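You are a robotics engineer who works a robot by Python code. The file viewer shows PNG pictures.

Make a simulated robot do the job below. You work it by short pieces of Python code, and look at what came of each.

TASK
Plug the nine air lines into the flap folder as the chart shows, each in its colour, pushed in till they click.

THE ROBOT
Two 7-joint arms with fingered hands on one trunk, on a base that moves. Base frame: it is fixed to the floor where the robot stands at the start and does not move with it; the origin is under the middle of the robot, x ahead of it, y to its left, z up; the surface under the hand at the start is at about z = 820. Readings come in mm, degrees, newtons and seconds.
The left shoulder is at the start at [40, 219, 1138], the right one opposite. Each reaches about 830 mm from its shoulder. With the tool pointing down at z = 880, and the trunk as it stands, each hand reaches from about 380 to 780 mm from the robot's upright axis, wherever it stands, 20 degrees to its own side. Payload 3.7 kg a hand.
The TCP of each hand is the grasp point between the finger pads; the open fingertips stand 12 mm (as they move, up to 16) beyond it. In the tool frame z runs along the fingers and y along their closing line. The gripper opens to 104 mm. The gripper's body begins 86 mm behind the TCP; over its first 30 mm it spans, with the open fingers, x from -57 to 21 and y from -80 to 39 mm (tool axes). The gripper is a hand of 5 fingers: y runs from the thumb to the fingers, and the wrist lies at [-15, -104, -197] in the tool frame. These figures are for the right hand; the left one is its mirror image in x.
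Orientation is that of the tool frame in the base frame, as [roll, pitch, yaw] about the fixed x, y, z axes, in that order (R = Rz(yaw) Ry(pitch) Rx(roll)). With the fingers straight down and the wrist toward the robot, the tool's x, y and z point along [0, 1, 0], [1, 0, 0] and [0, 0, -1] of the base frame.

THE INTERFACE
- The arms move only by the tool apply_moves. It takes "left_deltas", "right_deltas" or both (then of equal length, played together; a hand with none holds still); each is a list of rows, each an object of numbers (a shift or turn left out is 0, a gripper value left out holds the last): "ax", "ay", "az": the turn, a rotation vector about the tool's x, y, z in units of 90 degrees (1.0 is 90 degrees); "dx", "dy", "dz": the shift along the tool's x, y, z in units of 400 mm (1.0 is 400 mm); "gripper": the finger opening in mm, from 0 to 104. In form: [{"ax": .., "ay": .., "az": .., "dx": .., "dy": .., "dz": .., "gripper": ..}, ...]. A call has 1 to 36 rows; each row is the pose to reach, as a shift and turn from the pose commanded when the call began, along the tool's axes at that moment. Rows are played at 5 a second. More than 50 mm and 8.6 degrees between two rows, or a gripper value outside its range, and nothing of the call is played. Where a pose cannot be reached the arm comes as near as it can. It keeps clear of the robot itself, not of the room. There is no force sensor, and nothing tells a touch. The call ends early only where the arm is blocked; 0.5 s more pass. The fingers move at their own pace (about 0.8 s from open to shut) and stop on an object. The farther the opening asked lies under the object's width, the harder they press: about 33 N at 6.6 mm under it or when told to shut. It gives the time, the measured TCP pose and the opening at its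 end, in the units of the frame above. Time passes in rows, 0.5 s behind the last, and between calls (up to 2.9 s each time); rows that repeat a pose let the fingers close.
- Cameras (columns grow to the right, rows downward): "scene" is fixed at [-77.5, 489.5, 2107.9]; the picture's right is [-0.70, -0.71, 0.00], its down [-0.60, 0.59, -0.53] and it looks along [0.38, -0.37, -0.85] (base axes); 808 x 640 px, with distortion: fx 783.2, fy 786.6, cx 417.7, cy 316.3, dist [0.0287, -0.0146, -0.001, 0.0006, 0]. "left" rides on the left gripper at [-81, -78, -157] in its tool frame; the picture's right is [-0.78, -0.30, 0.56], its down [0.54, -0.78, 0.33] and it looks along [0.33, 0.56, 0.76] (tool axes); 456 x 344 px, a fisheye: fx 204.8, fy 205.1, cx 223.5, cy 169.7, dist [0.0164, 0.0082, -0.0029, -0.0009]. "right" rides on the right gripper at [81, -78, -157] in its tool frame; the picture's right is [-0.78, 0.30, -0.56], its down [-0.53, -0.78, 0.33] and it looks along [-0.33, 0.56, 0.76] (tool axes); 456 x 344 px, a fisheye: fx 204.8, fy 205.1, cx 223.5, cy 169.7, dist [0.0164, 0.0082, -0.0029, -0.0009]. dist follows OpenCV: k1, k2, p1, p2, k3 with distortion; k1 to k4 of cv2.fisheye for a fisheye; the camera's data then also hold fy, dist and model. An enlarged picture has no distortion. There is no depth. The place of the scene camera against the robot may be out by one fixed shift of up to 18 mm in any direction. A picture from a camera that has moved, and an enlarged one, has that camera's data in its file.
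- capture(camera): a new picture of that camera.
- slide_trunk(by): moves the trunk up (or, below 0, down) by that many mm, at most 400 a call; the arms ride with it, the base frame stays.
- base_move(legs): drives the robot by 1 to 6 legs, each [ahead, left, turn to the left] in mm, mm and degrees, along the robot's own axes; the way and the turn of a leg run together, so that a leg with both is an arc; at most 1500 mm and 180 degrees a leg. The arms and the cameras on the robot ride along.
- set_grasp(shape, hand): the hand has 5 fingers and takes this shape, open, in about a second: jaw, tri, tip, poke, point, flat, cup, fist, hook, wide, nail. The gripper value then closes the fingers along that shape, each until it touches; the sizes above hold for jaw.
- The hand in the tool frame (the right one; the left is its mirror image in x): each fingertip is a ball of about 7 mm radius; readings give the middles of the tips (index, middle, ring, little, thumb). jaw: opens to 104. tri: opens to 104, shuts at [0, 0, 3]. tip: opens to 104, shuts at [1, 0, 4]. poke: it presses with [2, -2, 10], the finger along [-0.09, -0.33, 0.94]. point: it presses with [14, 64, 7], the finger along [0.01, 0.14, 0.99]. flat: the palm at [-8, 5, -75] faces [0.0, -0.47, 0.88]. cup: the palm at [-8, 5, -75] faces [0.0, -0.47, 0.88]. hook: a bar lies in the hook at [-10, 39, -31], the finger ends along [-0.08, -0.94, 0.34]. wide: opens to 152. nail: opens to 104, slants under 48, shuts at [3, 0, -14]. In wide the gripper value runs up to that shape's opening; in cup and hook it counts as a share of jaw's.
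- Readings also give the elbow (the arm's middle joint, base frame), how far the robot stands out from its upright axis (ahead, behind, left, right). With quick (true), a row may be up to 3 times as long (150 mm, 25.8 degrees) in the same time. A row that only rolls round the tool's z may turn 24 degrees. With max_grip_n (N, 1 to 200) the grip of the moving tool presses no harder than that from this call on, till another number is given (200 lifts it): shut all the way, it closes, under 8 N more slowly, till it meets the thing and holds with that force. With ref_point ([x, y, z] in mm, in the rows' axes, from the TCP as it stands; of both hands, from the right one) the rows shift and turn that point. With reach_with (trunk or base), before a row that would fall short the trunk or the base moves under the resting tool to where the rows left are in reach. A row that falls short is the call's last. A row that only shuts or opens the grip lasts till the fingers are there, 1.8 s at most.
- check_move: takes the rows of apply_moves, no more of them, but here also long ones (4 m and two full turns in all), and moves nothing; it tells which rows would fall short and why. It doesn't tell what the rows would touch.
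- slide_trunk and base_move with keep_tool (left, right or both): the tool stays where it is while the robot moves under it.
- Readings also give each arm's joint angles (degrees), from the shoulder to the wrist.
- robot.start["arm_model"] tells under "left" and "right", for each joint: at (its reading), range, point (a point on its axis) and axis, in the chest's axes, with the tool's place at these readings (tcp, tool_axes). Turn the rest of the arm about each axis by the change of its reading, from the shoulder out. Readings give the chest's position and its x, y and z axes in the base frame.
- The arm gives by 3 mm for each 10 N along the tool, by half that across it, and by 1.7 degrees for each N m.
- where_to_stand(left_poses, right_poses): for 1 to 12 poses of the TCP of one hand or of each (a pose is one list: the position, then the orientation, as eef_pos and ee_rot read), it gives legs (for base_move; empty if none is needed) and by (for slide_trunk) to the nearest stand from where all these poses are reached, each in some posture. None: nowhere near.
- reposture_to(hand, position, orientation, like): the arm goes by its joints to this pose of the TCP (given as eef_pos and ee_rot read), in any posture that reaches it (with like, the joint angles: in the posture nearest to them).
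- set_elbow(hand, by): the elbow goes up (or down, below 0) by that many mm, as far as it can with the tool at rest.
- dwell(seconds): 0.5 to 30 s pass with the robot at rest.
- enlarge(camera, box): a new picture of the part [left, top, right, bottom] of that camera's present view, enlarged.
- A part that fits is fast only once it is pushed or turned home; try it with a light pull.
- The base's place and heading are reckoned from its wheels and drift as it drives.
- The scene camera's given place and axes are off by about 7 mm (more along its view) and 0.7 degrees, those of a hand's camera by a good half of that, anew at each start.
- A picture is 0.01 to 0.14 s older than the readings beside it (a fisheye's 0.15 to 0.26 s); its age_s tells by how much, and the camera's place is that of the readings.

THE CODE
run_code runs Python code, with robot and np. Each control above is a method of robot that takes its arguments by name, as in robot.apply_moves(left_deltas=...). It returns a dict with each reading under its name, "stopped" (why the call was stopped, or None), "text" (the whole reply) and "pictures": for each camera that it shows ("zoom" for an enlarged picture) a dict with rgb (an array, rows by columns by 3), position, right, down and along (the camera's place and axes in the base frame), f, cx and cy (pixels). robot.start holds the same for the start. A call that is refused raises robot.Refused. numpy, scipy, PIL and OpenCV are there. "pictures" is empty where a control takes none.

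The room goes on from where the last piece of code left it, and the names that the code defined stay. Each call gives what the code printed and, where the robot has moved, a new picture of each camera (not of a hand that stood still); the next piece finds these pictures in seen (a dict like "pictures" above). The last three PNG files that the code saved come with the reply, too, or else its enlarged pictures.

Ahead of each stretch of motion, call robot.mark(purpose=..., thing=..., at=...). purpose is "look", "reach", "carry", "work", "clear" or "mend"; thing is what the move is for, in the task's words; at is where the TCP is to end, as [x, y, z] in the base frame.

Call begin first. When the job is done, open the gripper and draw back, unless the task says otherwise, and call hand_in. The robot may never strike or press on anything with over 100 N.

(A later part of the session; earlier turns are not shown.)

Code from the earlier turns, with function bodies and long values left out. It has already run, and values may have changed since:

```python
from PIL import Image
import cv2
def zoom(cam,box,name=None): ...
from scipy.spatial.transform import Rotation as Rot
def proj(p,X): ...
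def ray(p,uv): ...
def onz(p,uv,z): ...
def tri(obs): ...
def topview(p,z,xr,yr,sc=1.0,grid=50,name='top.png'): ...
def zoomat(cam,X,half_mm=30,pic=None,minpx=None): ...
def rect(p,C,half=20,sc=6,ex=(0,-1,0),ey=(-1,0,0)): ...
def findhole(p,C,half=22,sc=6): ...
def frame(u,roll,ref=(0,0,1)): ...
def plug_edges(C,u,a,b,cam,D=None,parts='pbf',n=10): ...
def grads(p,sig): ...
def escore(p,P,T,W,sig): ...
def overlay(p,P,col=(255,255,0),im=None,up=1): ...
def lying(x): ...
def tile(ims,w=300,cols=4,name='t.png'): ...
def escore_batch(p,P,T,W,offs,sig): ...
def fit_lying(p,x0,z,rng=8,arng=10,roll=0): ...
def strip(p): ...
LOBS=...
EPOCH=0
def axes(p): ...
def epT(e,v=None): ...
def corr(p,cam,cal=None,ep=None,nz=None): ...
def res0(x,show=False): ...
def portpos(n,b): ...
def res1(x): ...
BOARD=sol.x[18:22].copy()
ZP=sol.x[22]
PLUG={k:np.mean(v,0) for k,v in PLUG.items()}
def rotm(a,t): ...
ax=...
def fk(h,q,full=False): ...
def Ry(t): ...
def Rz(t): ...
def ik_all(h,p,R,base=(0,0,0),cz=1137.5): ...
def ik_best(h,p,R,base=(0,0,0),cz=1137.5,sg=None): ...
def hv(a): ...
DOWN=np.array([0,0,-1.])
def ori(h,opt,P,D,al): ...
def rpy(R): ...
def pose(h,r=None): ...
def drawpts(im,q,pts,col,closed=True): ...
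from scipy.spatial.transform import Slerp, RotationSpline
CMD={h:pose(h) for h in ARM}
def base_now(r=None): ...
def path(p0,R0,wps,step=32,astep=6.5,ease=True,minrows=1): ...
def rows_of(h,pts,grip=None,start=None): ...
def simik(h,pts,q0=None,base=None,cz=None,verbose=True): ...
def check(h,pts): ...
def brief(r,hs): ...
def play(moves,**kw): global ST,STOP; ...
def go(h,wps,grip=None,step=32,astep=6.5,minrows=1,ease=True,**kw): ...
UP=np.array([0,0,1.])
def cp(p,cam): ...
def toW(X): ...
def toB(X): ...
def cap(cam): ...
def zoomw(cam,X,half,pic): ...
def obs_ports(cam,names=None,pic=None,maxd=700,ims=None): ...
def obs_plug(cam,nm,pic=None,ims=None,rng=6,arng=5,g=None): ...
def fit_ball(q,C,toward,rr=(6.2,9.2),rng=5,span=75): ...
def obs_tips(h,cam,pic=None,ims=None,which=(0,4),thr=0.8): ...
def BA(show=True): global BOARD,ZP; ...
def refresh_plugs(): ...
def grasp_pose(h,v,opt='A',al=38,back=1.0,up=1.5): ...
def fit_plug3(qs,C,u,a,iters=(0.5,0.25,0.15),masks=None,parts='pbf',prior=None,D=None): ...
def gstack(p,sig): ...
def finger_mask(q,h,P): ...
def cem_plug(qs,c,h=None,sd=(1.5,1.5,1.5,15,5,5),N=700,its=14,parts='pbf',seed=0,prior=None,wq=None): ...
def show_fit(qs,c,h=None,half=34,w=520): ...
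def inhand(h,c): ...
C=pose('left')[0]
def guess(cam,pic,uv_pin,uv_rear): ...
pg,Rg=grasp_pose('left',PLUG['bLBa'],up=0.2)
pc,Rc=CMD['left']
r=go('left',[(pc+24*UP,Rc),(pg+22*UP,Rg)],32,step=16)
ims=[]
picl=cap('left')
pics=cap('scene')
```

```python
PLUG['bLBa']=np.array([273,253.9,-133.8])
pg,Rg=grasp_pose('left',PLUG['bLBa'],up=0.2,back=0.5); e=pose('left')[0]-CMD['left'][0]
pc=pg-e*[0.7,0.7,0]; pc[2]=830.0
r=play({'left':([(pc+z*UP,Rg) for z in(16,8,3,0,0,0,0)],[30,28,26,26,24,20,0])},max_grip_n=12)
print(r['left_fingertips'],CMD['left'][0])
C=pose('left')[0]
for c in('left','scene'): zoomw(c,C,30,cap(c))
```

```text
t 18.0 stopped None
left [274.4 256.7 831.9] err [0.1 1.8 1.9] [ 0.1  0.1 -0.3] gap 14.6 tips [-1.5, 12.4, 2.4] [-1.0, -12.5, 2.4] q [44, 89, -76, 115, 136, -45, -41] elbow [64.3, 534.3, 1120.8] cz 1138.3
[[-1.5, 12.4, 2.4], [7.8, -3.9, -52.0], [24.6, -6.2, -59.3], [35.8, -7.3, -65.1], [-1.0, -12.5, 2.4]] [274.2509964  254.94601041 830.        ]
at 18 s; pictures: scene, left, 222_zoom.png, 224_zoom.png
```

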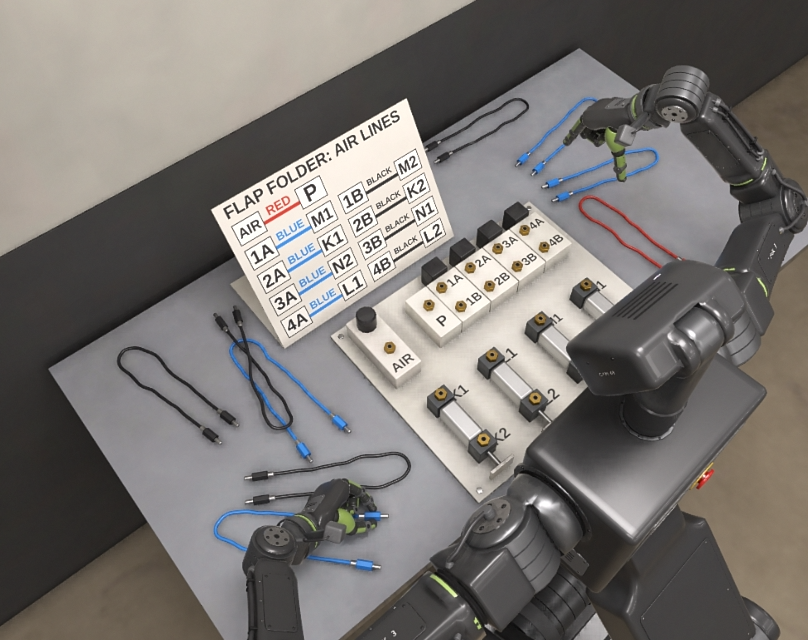

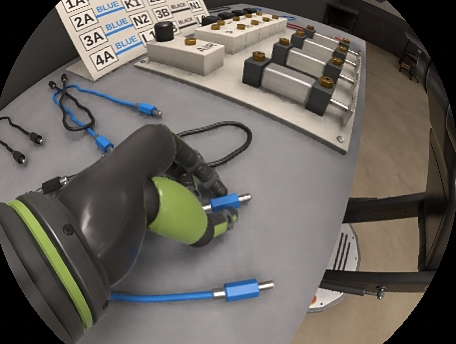

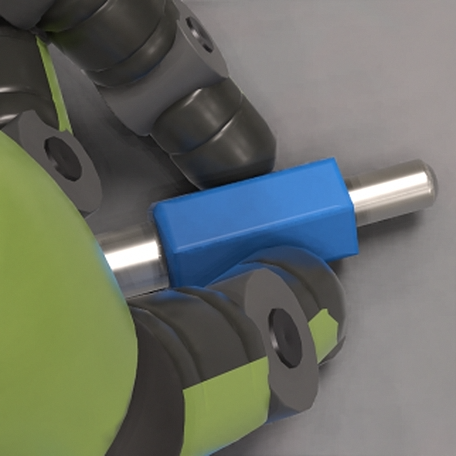

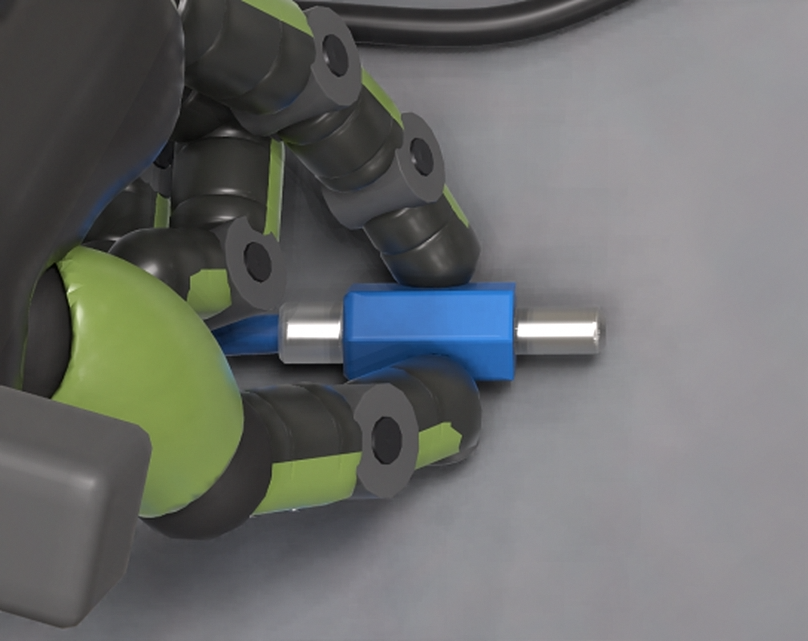

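```python
robot.mark(purpose='carry',thing='blue air line (2A-K1), first plug',at=(portpos('K1',BOARD)+15*UP).round().tolist())
pc,Rc=CMD['left']
r=play({'left':([(pc+z*UP,Rc) for z in(4,12,24,40,56,70)],0)})
print(r['left_fingertips'])
C=pose('left')[0]
for c in('left','scene'): zoomw(c,C,30,cap(c))
```

```text
t 19.7 stopped None
left [274.4 257.4 900.6] err [0.1 2.5 0.6] [ 0.1 -0.1 -0.3] gap 14.4 tips [-1.5, 12.4, 2.4] [-1.0, -12.5, 2.4] q [48, 95, -70, 121, 137, -51, -32] elbow [39.9, 537.3, 1146.8] cz 1138.3
[[-1.5, 12.4, 2.4], [8.2, -2.8, -58.6], [25.6, -5.2, -65.3], [37.1, -6.5, -69.6], [-1.0, -12.5, 2.4]]
at 20 s; pictures: scene, left, 228_zoom.png, 230_zoom.png
```

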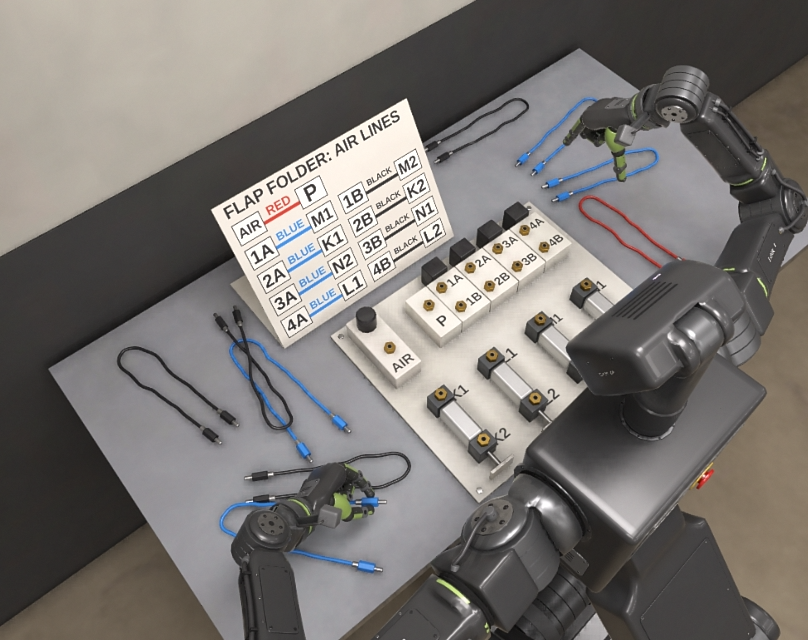

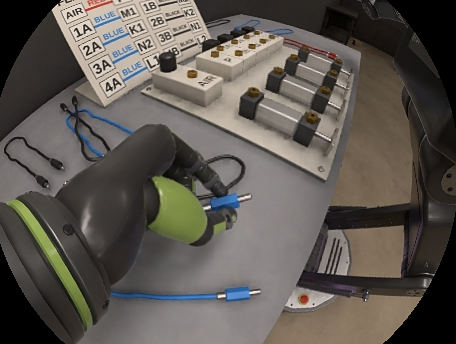

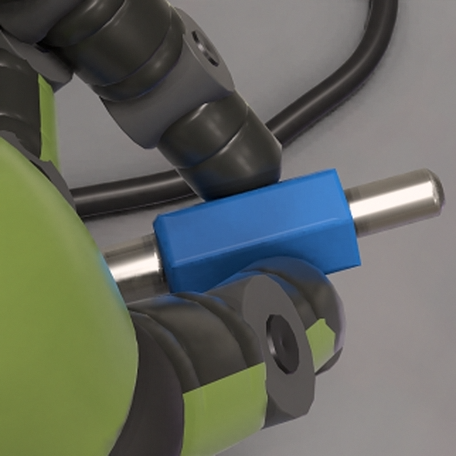

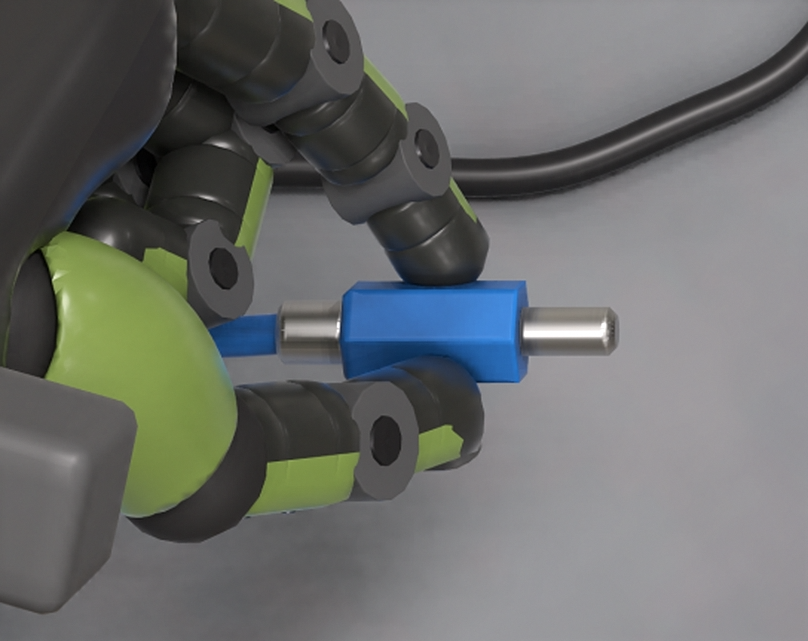

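```python
def hover_pose(h,port,az,Cl,ul,gap):
    """tool pose that sets the plug (barrel centre Cl, axis ul in tool frame) upright with its tip gap mm over the port; az: side on which the hand stands"""
    ul=ul/np.linalg.norm(ul); dl=np.array([0,0,1.])-ul[2]*ul; dl/=np.linalg.norm(dl)
    D=-hv(az); R=np.array([DOWN,D,np.cross(DOWN,D)]).T@np.array([ul,dl,np.cross(ul,dl)])
    C=portpos(port,BOARD)+UP*(gap+27); Re,t=epT(EPOCH)
    return toB(C-R@Cl),Re.T@R
a=np.radians(32); Cl=np.array([-0.5,0,3.]); ul=np.array([-np.cos(a),0,np.sin(a)])
ph,Rh=hover_pose('left','K1',92,Cl,ul,14); print(ph,rpy(Rh))
pc,Rc=CMD['left']; Rm=Slerp([0,1],Rot.from_matrix([Rc,Rh]))(0.6).as_matrix()
pts=path(pc,Rc,[((pc+ph)/2*[1,1,0]+965*UP,Rm),(ph+18*UP,Rh),(ph,Rh)],step=26,astep=6)
simik('left',pts); check('left',pts)
cam=ph+Rh@[-81,-78,-157]; print('cam',cam,'wrist',ph+Rh@[15,-104,-197])
```

```text
[331.79949602  36.26947805 926.65199729] [180. -58. -88.]
left 28 rows; margins [22, 22, 21, 19, 17, 15, 17, 22, 22, 23, 23, 24, 24, 25, 24, 23, 27, 28, 26, 24, 23, 28, 27, 26, 25, 24, 29, 27] maxjump 17 q [  49.   40.  -54.  106.  125.  -85. -142.] elbow [240. 414. 984.]
every row is in reach
left fingertips at the last pose, as now bent (base frame): [[320.0, 35.0, 925.0], [333.0, 82.0, 965.0], [335.0, 79.0, 983.0], [336.0, 77.0, 996.0], [345.0, 37.0, 926.0]]
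cam [403.60733044 214.95139503 941.15742599] wrist [ 430.18304977  198.9187821  1043.76681379]
at 20 s; pictures: scene
```

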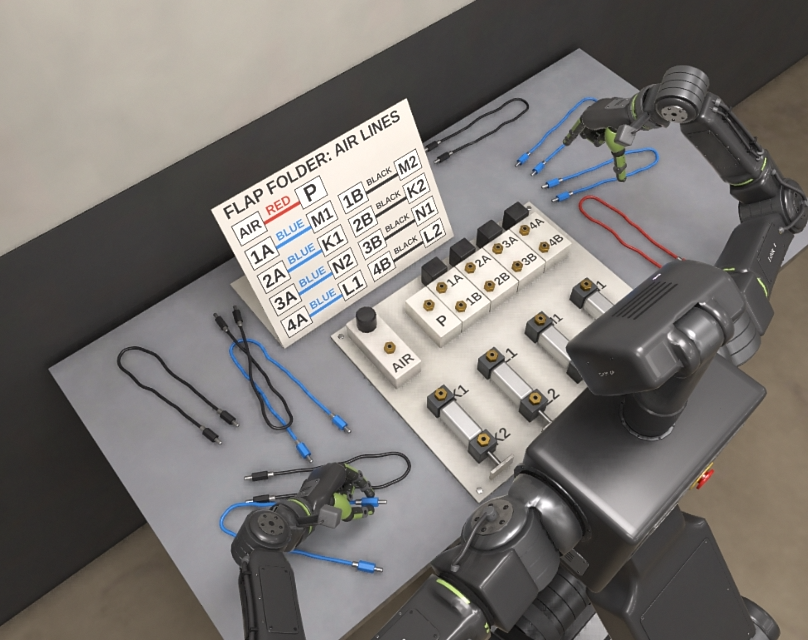

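```python
r=play({'left':(pts,0)})
print(r['left_fingertips'])
C=pose('left')[0]-15*UP
for c in('left','scene'): zoomw(c,C,40,cap(c))
```

```text
t 26.7 stopped None
left [332.3  38.3 926.6] err [ 0.5  2.  -0.1] [ 0.3 -0.  -0.1] gap 15.0 tips [-1.5, 12.4, 2.4] [-1.0, -12.5, 2.4] q [57, 44, -64, 106, 130, -80, -146] elbow [244.8, 427.2, 1014.4] cz 1137.0
[[-1.5, 12.4, 2.4], [8.2, -2.8, -58.6], [25.6, -5.2, -65.3], [37.1, -6.5, -69.6], [-1.0, -12.5, 2.4]]
at 27 s; pictures: scene, left, 236_zoom.png, 238_zoom.png
```

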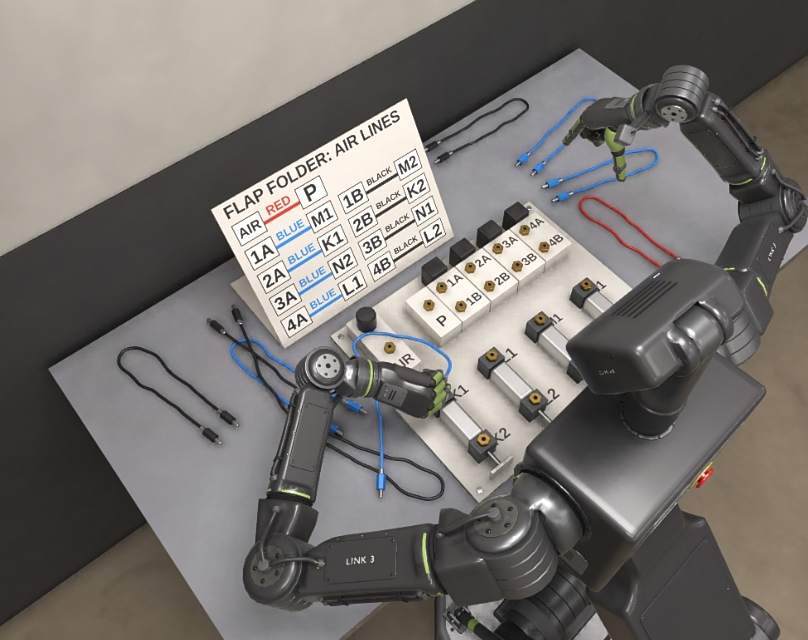

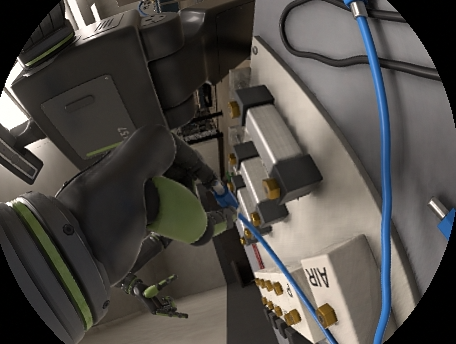

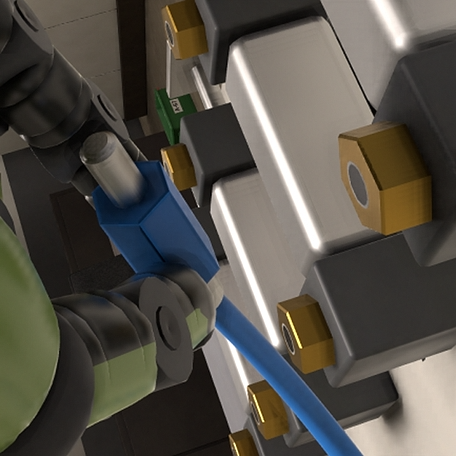

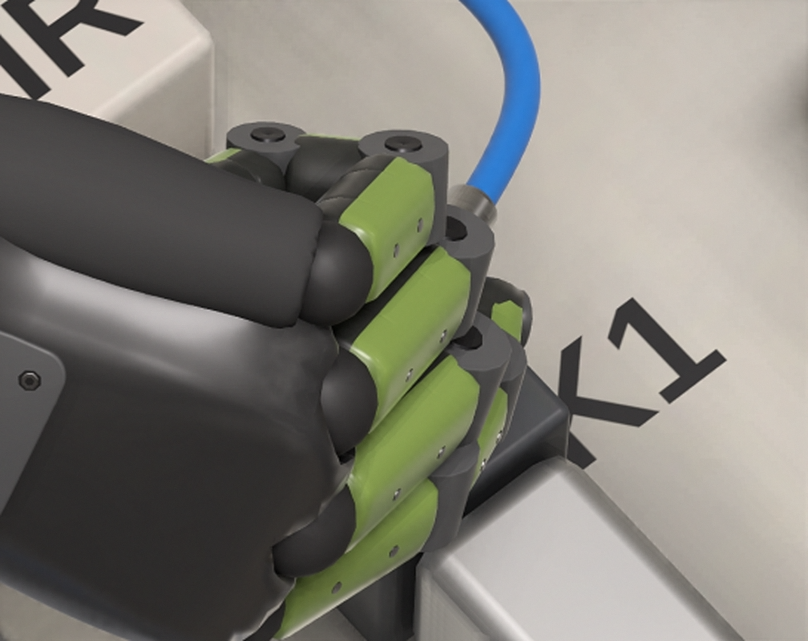

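```python
C=pose('left')[0]
qa=zoomw('left',C,45,cap('left'))[1]
r=robot.dwell(seconds=2.0); print(r['time']); ST=r
qb=zoomw('left',C,45,cap('left'))[1]
p3=robot.enlarge(camera='scene',box=[190,290,490,528])['pictures']['zoom']
tile([qa['rgb'],qb['rgb']],600,2,'a.png'); Image.fromarray(p3['rgb']).save('b.png')
```

```text
28.8
at 29 s; pictures: scene, a.png, b.png
```

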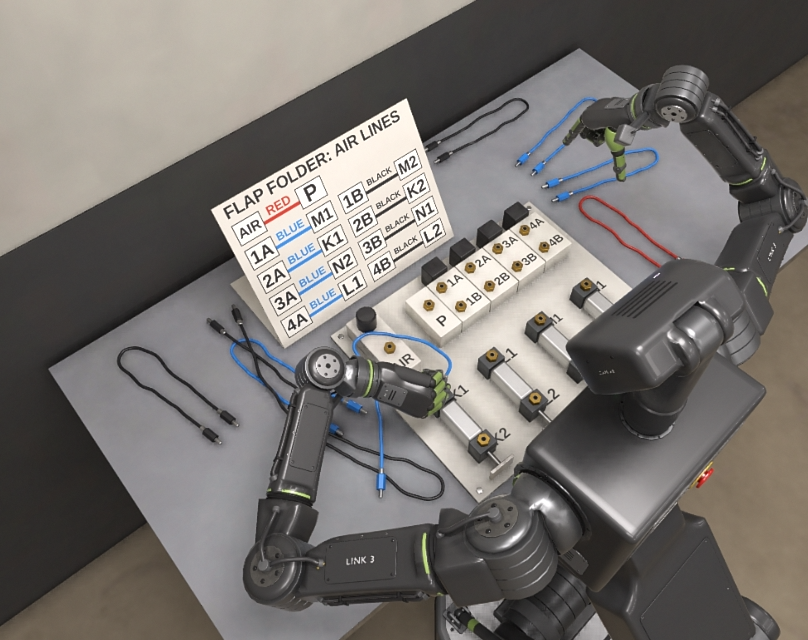

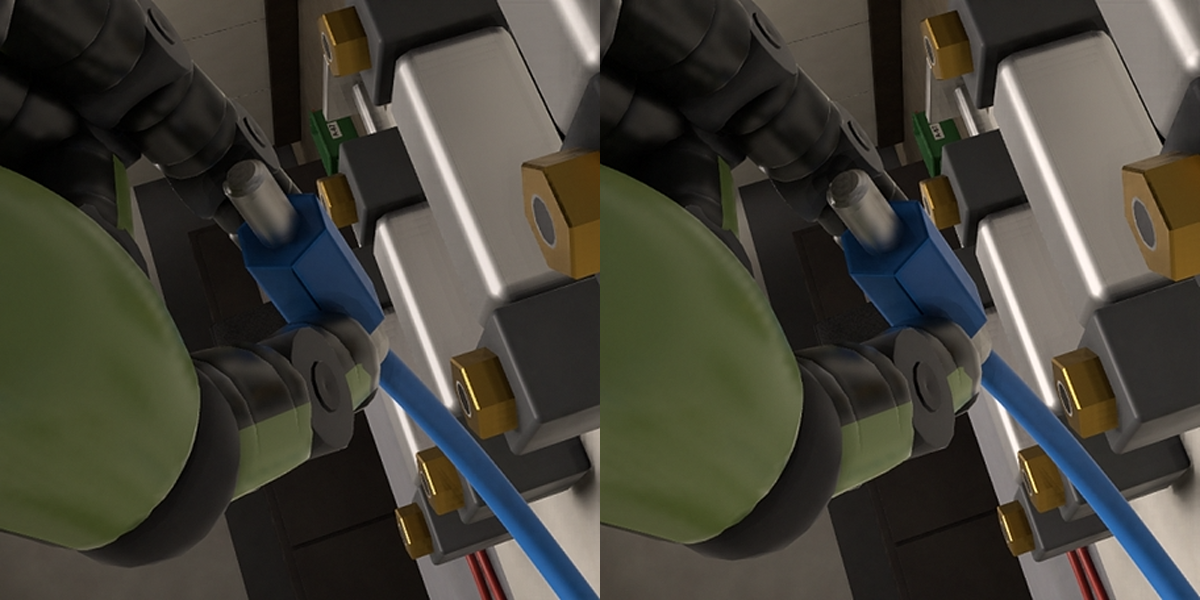

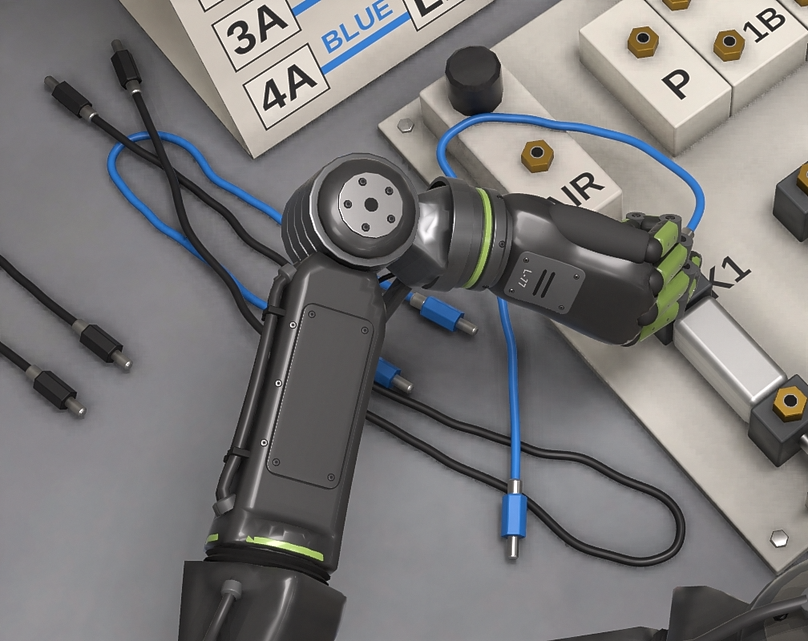

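```python
C=pose('left')[0]; fr=[]
def snap():
    q=zoomw('left',C,35,cap('left'))[1]; im=q['rgb'].copy(); im=np.clip(im.astype(float)*1.6,0,255).astype(np.uint8)
    for x in range(0,456,38): cv2.line(im,(x,0),(x,455),(255,255,0),1) if False else None
    cv2.putText(im,str(ST['time']),(5,20),0,0.7,(255,255,0),2); fr.append(im); return q
q0=snap()
ST=robot.dwell(seconds=1.0); q1=snap()
r=play({'left':([CMD['left']]*2,0)},max_grip_n=200); q2=snap()
ST=robot.dwell(seconds=1.0); q3=snap()
ST=robot.dwell(seconds=2.0); q4=snap()
print(ST['left_finger_gap'],ST['left_fingertips'])
def flow(qa,qb,c,hw=30):
    a=cv2.cvtColor(qa['rgb'],cv2.COLOR_RGB2GRAY); b=cv2.cvtColor(qb['rgb'],cv2.COLOR_RGB2GRAY)
    p,st,er=cv2.calcOpticalFlowPyrLK(a,b,np.array([[c]],np.float32),None,winSize=(hw,hw),maxLevel=2); return p[0,0]
c=np.array([178,118.]); 
for qa,qb in((q0,q1),(q1,q2),(q2,q3),(q3,q4)):
    c2=flow(qa,qb,c); print(c2-c); c=c2
tile(fr,400,3)
```

```text
t 30.4 stopped None
left [332.5  38.3 926.5] err [ 0.7  2.  -0.2] [ 0.3 -0.  -0.1] gap 13.6 tips [-1.5, 12.4, 2.4] [-1.5, -10.8, 2.6] q [57, 44, -64, 106, 131, -80, -146] elbow [244.8, 427.2, 1014.4] cz 1137.0
13.5 [[-1.5, 12.4, 2.4], [8.2, -2.8, -58.6], [24.8, -4.9, -64.6], [37.1, -6.5, -69.6], [-1.5, -10.8, 2.6]]
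[-0.84403992 -1.74480438]
[-1.2230072 -0.987587 ]
[-0.7921753   0.30044556]
[ 0.12812805 -0.09062195]
at 34 s; pictures: scene, t.png
```

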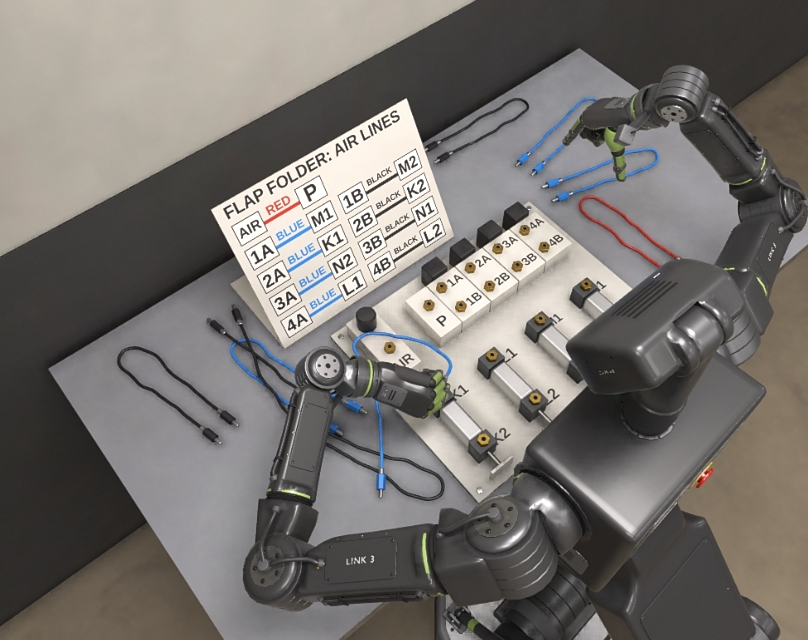

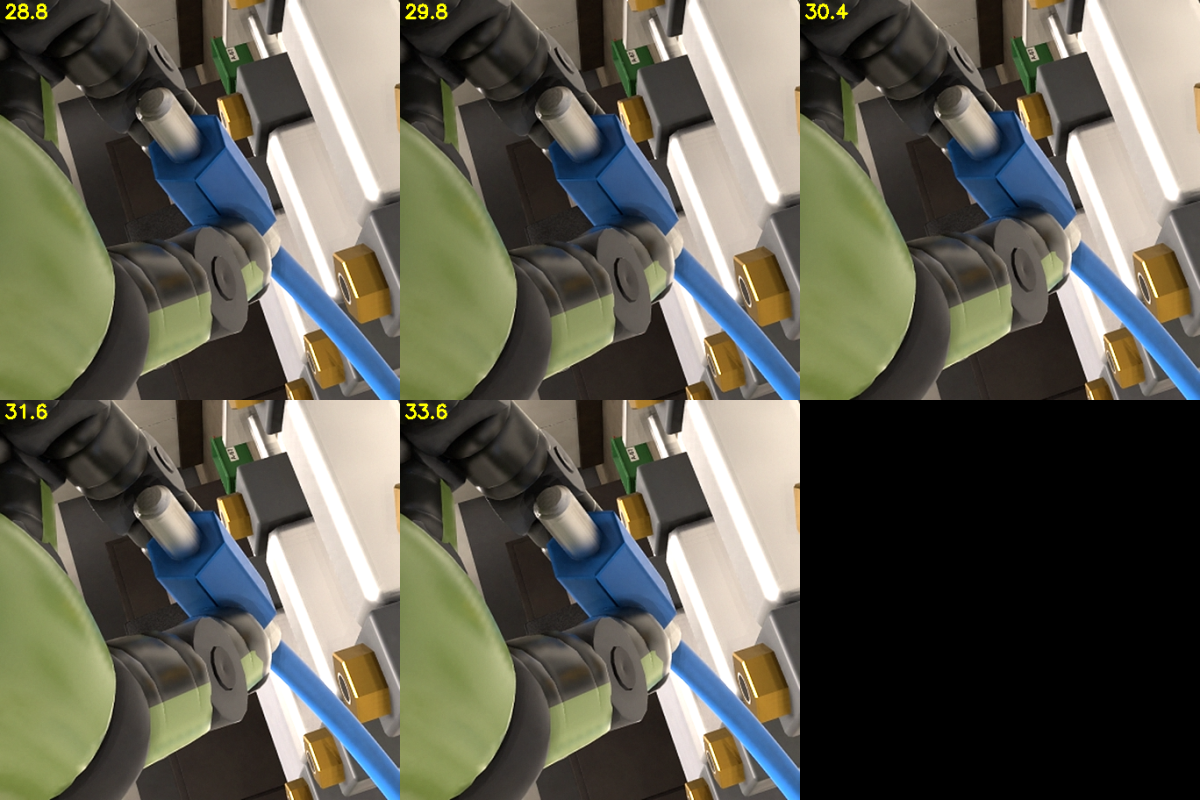

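```python
pT,RT=pose('left'); q=zoomw('left',pT,40,cap('left'))[1]; q['rgb']=np.clip(q['rgb'].astype(float)*1.5,0,255).astype(np.uint8)
res=[]
for ang in(130,150,170,190):
  for yy in(0,0.3):
    for roll in(0,30):
        a=np.radians(ang); u=RT@np.array([-np.cos(a),yy,np.sin(a)]) if False else RT@np.array([-np.cos(np.radians(38-(ang-40))),yy,np.sin(np.radians(38-(ang-40)))])
        res.append(cem_plug([q],(pT+RT@[-1,0,2],)+frame(u,np.radians(roll),RT[:,1]),'left',seed=ang,N=400,sd=(2,2,2,12,8,8)))
res.sort(key=lambda r:-r[1])
for c,s,sd in res[:5]:
    a,b=inhand('left',c); print(round(s,3),a.round(1),b[:,0].round(3),'world u',c[1].round(3))
tile(show_fit([q],res[0][0],'left',w=700),700,1)
```

```text
0.98 [-0.8  4.   4.2] [-0.239  0.166 -0.957] world u [-0.197  0.93   0.309]
0.98 [-0.7  4.   4.3] [-0.238  0.169 -0.956] world u [-0.2   0.93  0.31]
0.98 [-0.7  4.   4.3] [-0.238  0.17  -0.956] world u [-0.201  0.929  0.309]
0.98 [-0.8  3.9  4.2] [-0.238  0.172 -0.956] world u [-0.203  0.929  0.31 ]
0.979 [-0.7  4.   4.4] [-0.237  0.177 -0.955] world u [-0.207  0.928  0.31 ]
at 34 s; pictures: t.png
```

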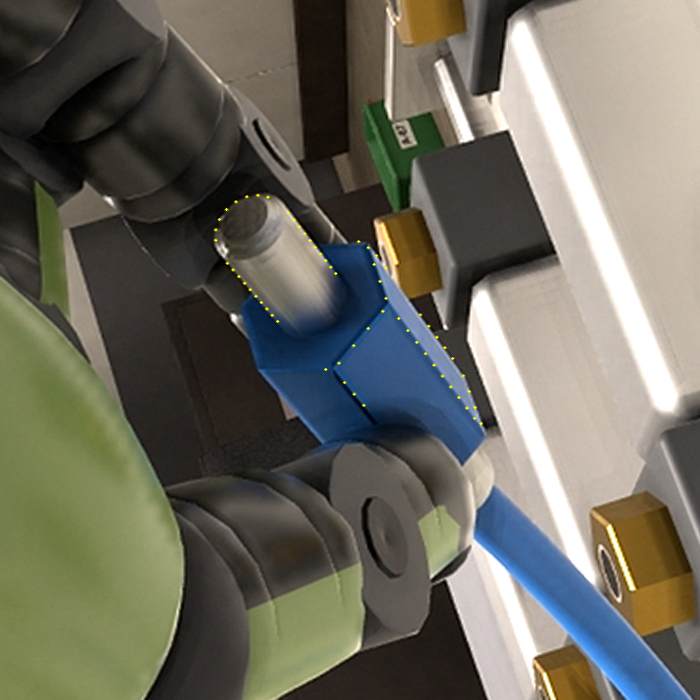

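```python
def oriA(h,paz,pitch,al=38,roll=0,opt='A'):
    """pin azimuth paz, pin pitched down by pitch; roll about the pin"""
    t=np.radians(pitch); P=hv(paz)*np.cos(t)+DOWN*np.sin(t); D=DOWN*np.cos(t)-hv(paz)*np.sin(t)
    return Rot.from_rotvec(P*np.radians(roll)).as_matrix()@ori(h,opt,P,D,al)
pc,Rc=CMD['left']
for wps in([([345,60,1010],oriA('left',105,62)),([370,150,1120],oriA('left',150,30)),([400,330,1150],oriA('left',215,15))],
           [([345,60,1010],oriA('left',110,70)),([380,150,1120],oriA('left',160,45)),([420,380,1150],oriA('left',215,30))]):
    pts=path(pc,Rc,wps,step=30); simik('left',pts); check('left',pts)
```

```text
left 26 rows; margins [32, 34, 32, 29, 26, 25, 24, 26, 24, 25, 23, 21, 20, 20, 19, 19, 20, 19, 20, 20, 21, 21, 22, 21, 22, 22] maxjump 10 q [ 129.   69. -106.   83.  140.  -93.  -25.] elbow [ 146.  511. 1214.]
every row is in reach
left fingertips at the last pose, as now bent (base frame): [[405.0, 320.0, 1148.0], [423.0, 351.0, 1201.0], [437.0, 363.0, 1201.0], [447.0, 371.0, 1200.0], [392.0, 339.0, 1149.0]]
left 24 rows; margins [32, 34, 33, 32, 32, 32, 32, 32, 32, 31, 30, 29, 27, 26, 27, 27, 27, 27, 24, 24, 22, 19, 19, 19] maxjump 10 q [118.  72. -87.  81. 124. -96. -32.] elbow [ 144.  517. 1193.]
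every row is in reach
left fingertips at the last pose, as now bent (base frame): [[426.0, 371.0, 1148.0], [432.0, 393.0, 1207.0], [445.0, 405.0, 1211.0], [455.0, 413.0, 1215.0], [412.0, 389.0, 1149.0]]
at 34 s; pictures: scene
```

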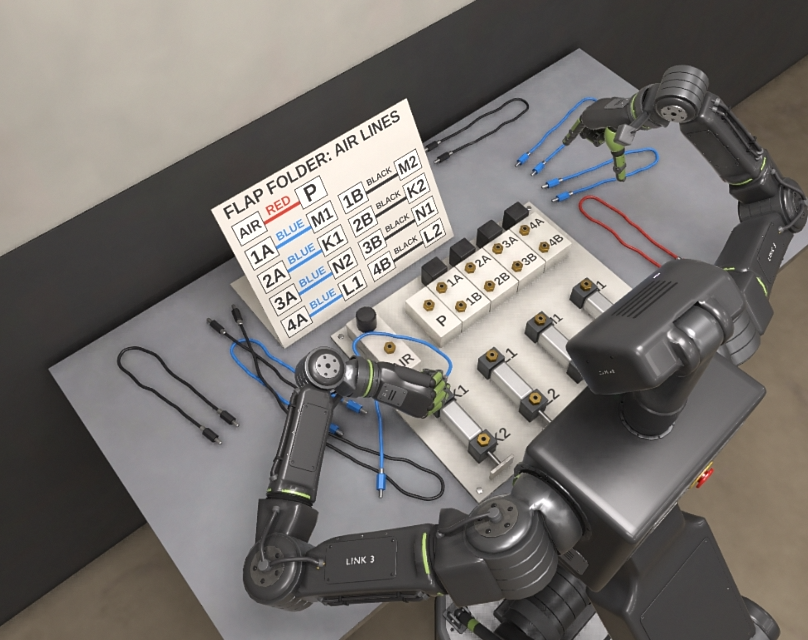

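```python
robot.mark(purpose='mend',thing='blue air line (2A-K1): lay it down again to regrip',at=[260,330,835])
pts=path(pc,Rc,[([345,60,1010],oriA('left',105,62)),([365,150,1130],oriA('left',150,30)),([390,340,1160],oriA('left',212,12))],step=30)
r=play({'left':(pts,0)})
C=pose('left')[0]
zoomw('left',C,60,cap('left')); robot.enlarge(camera='scene',box=[130,300,450,560])
```

```text
t 39.3 stopped None
left [ 392.7  343.1 1161.3] err [2.7 3.1 1.3] [ 0.1 -0.  -0.1] gap 12.9 tips [-5.3, 11.2, 2.4] [-5.6, -11.5, 2.8] q [109, 68, -78, 77, 135, -104, -22] elbow [165.9, 506.0, 1189.3] cz 1139.8
at 40 s; pictures: scene, left, 269_zoom.png, 270_zoom.png
```

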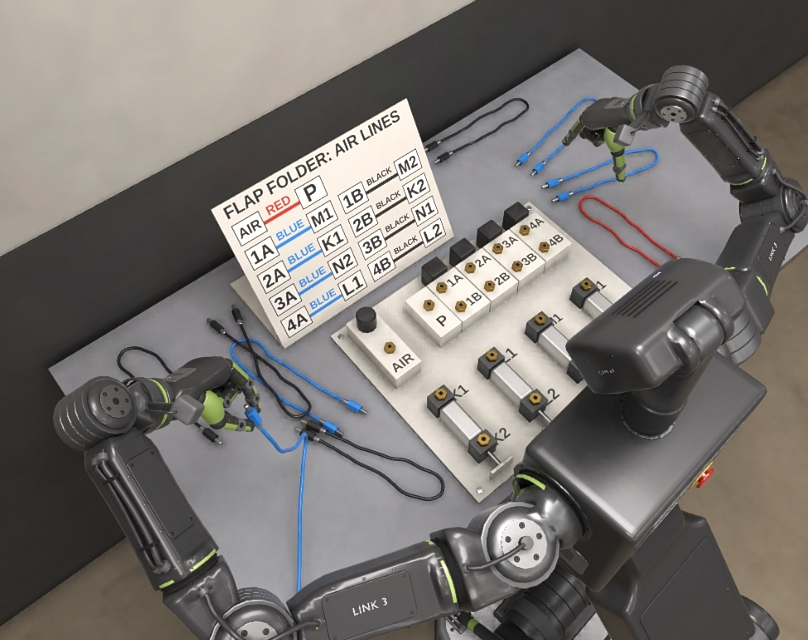

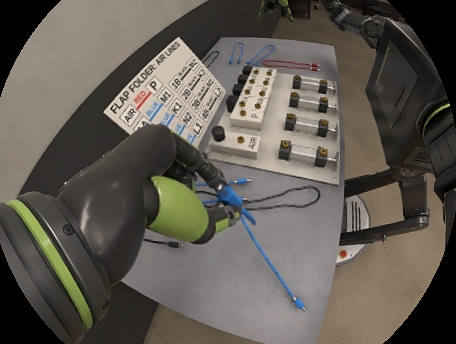

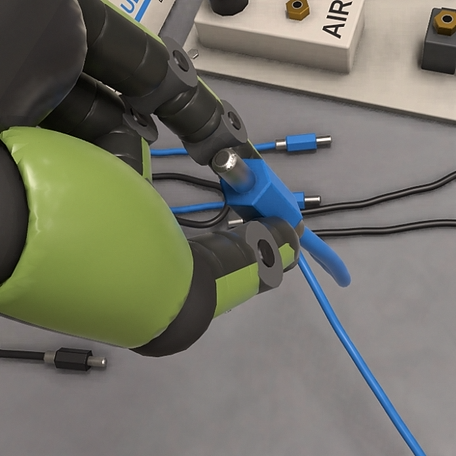

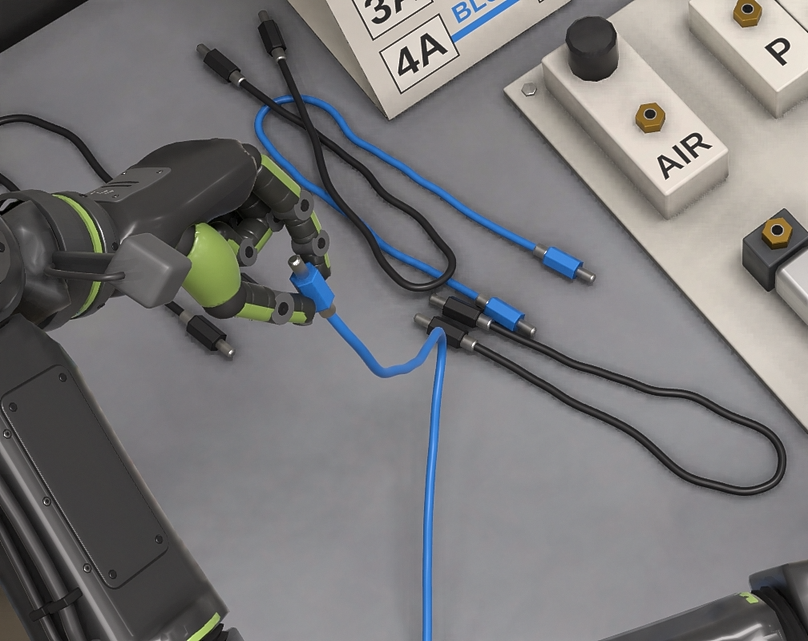

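```python
picl=cap('left'); pics=cap('scene')
ql=cp(robot.enlarge(camera='left',box=[200,165,350,325])['pictures']['zoom'],'left')
qs_=cp(robot.enlarge(camera='scene',box=[200,390,420,630])['pictures']['zoom'],'scene')
def bluemask(im):
    f=im.astype(int); return (f[...,2]-f[...,0]>50)
from scipy.ndimage import distance_transform_edt
ml=bluemask(ql['rgb']); ms=bluemask(qs_['rgb']); dl=distance_transform_edt(ml); ds=distance_transform_edt(ms)
g=np.mgrid[150:520:2.5,200:560:2.5,822:1170:2.5].reshape(3,-1).T
def samp(d,q,X):
    uv=proj(q,X); ok=(uv[:,0]>0)&(uv[:,1]>0)&(uv[:,0]<d.shape[1]-1)&(uv[:,1]<d.shape[0]-1); v=np.zeros(len(X)); v[ok]=d[uv[ok,1].round().astype(int),uv[ok,0].round().astype(int)]; return v
k=samp(ds,qs_,g)>1.5; g=g[k]; k=samp(dl,ql,g)>0.9; g=g[k]
import matplotlib; matplotlib.use('Agg'); import matplotlib.pyplot as plt
fig,ax=plt.subplots(1,3,figsize=(15,5))
for a_,(i,j) in zip(ax,((0,2),(1,2),(1,0))): a_.scatter(g[:,i],g[:,j],s=2,c=g[:,2]); a_.set_aspect('equal'); a_.set_xlabel('xyz'[i]); a_.set_ylabel('xyz'[j]); a_.grid()
plt.savefig('a.png',dpi=90); plt.close()
tile([ql['rgb'],qs_['rgb']],600,2,'b.png')
```

```text
Traceback (most recent call last):
  File "code40", line 13, in <module>
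    import matplotlib; matplotlib.use('Agg'); import matplotlib.pyplot as plt
    ^^^^^^^^^^^^^^^^^
ModuleNotFoundError: No module named 'matplotlib'
at 40 s; pictures: 274_zoom.png, 275_zoom.png
```

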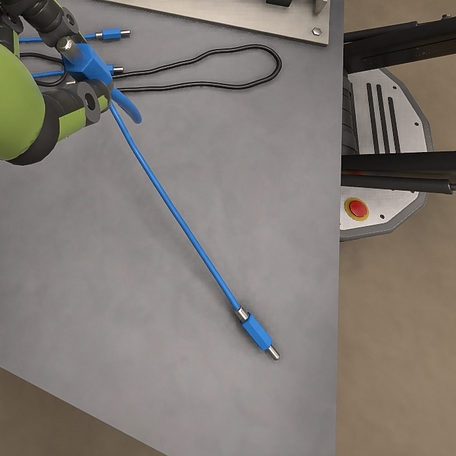

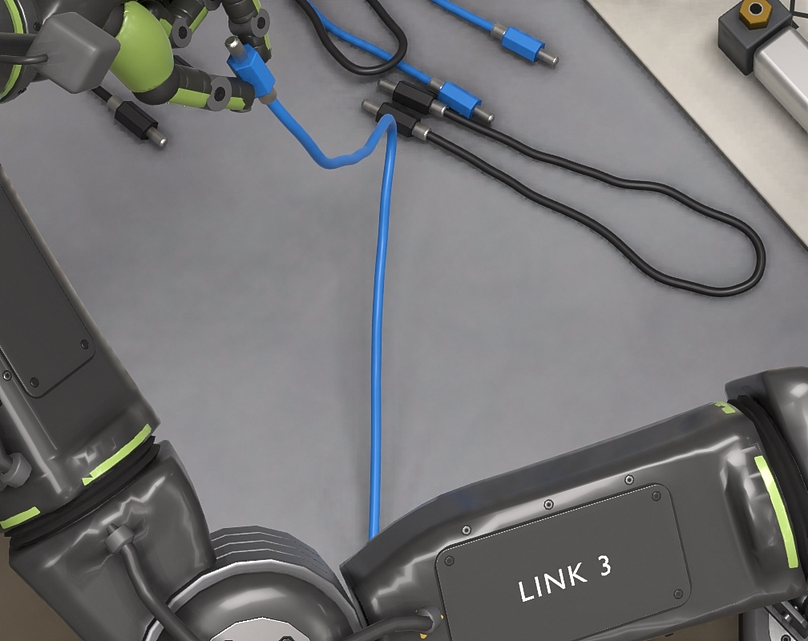

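```python
def plot3(g,name='a.png',lo=(100,150,800),hi=(600,650,1300)):
    ims=[]
    for i,j in((0,2),(1,2),(1,0)):
        im=np.full((500,500,3),255,np.uint8)
        for t in range(0,501,100):
            cv2.line(im,(t,0),(t,499),(200,200,200)); cv2.line(im,(0,t),(499,t),(200,200,200))
            cv2.putText(im,'xyz'[i]+str(lo[i]+t),(t+2,495),0,0.4,(0,0,0)); cv2.putText(im,'xyz'[j]+str(lo[j]+t),(2,485-t),0,0.4,(0,0,0))
        for P in g: cv2.circle(im,(int(P[i]-lo[i]),int(499-P[j]+lo[j])),1,(0,0,255),-1)
        ims.append(im)
    Image.fromarray(np.hstack(ims)).save(name)
plot3(g)
print(onz(ql,(257,333),ZP),onz(ql,(277,356),ZP),onz(ql,(240,310),ZP))
```

```text
[240.5830014  436.42221156 829.08044269] [223.24744779 448.89647763 829.08044269] [256.22812607 422.4918714  829.08044269]
at 40 s; pictures: a.png
```

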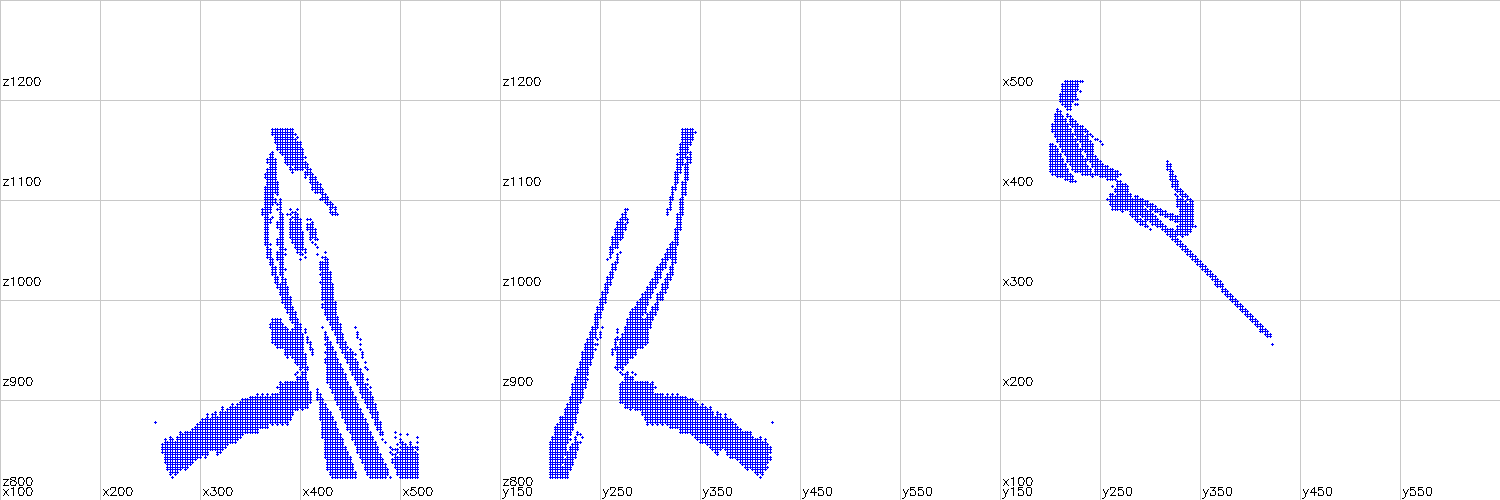

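```python
pc,Rc=CMD['left']; Rd=oriA('left',218,0)
pts=path(pc,Rc,[([440,430,1125],oriA('left',216,6)),([400,405,1020],Rd),([325,345,905],Rd),([272,298,848],Rd),([264,292,834],Rd)],step=30)
simik('left',pts)
r=play({'left':(pts,0)},max_grip_n=12)
zoomw('left',pose('left')[0],45,cap('left'))
```

```text
left 18 rows; margins [10, 7, 5, 3, 6, 11, 15, 18, 19, 22, 21, 23, 22, 17, 23, -12, 9, 25] maxjump 44 q [  76.   89. -108.  109.  139.  -56.  -50.] elbow [  64.  538. 1128.]
t 44.4 stopped None
left [266.2 293.4 832.5] err [ 2.2  1.4 -1.5] [-0.1 -0.  -0.2] gap 0.0 tips [-2.3, 2.5, 4.2] [-0.7, -5.5, 2.9] q [72, 88, -104, 108, 139, -57, -50] elbow [63.5, 534.4, 1125.0] cz 1139.2
at 45 s; pictures: scene, left, 278_zoom.png
```

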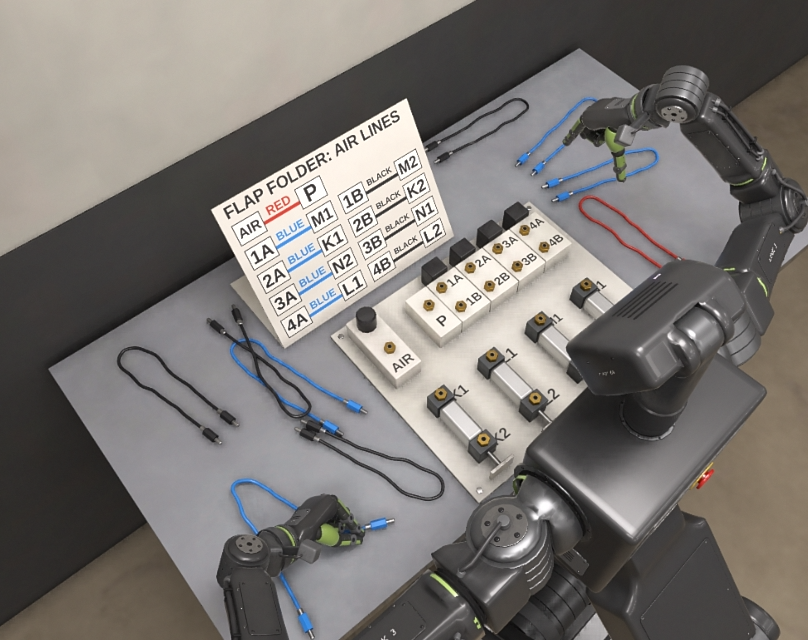

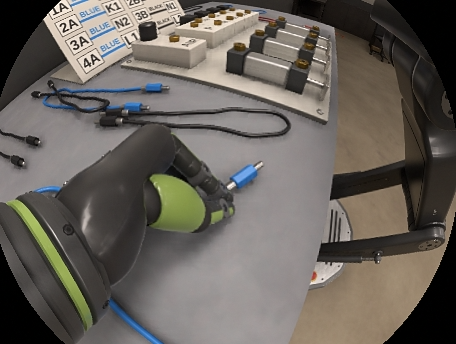

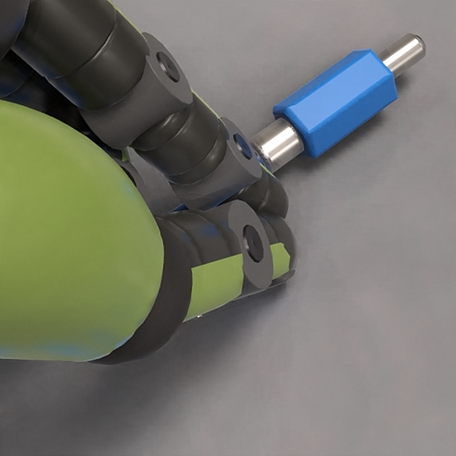

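```python
pc,Rc=CMD['left']
robot.mark(purpose='mend',thing='blue air line (2A-K1): regrip with three fingers',at=[262,262,900])
r=play({'left':(path(pc,Rc,[(pc+[0,-10,75],Rc)],step=22),[10,16,24,34,44])})
ST=robot.set_grasp(shape='tri',hand='left'); print(ST['left_fingertips'],ST['left_finger_gap'])
pics=cap('scene'); picl=cap('left')
zoomw('left',pose('left')[0],80,picl); robot.enlarge(camera='scene',box=[200,400,460,640])
```

```text
t 46.4 stopped None
left [262.6 285.2 908.3] err [-1.4  3.2 -0.7] [-0.1 -0.  -0.2] gap 41.7 tips [-0.4, 29.4, 4.3] [0.2, -29.7, 2.8] q [78, 94, -95, 116, 137, -64, -37] elbow [38.3, 536.9, 1137.3] cz 1139.2
[[-8.8, 58.1, 3.1], [8.8, 52.6, 3.2], [24.6, -7.1, -55.0], [36.9, -8.2, -62.6], [0.1, -58.6, 2.0]] 95.4
at 48 s; pictures: scene, left, 284_zoom.png, 285_zoom.png
```

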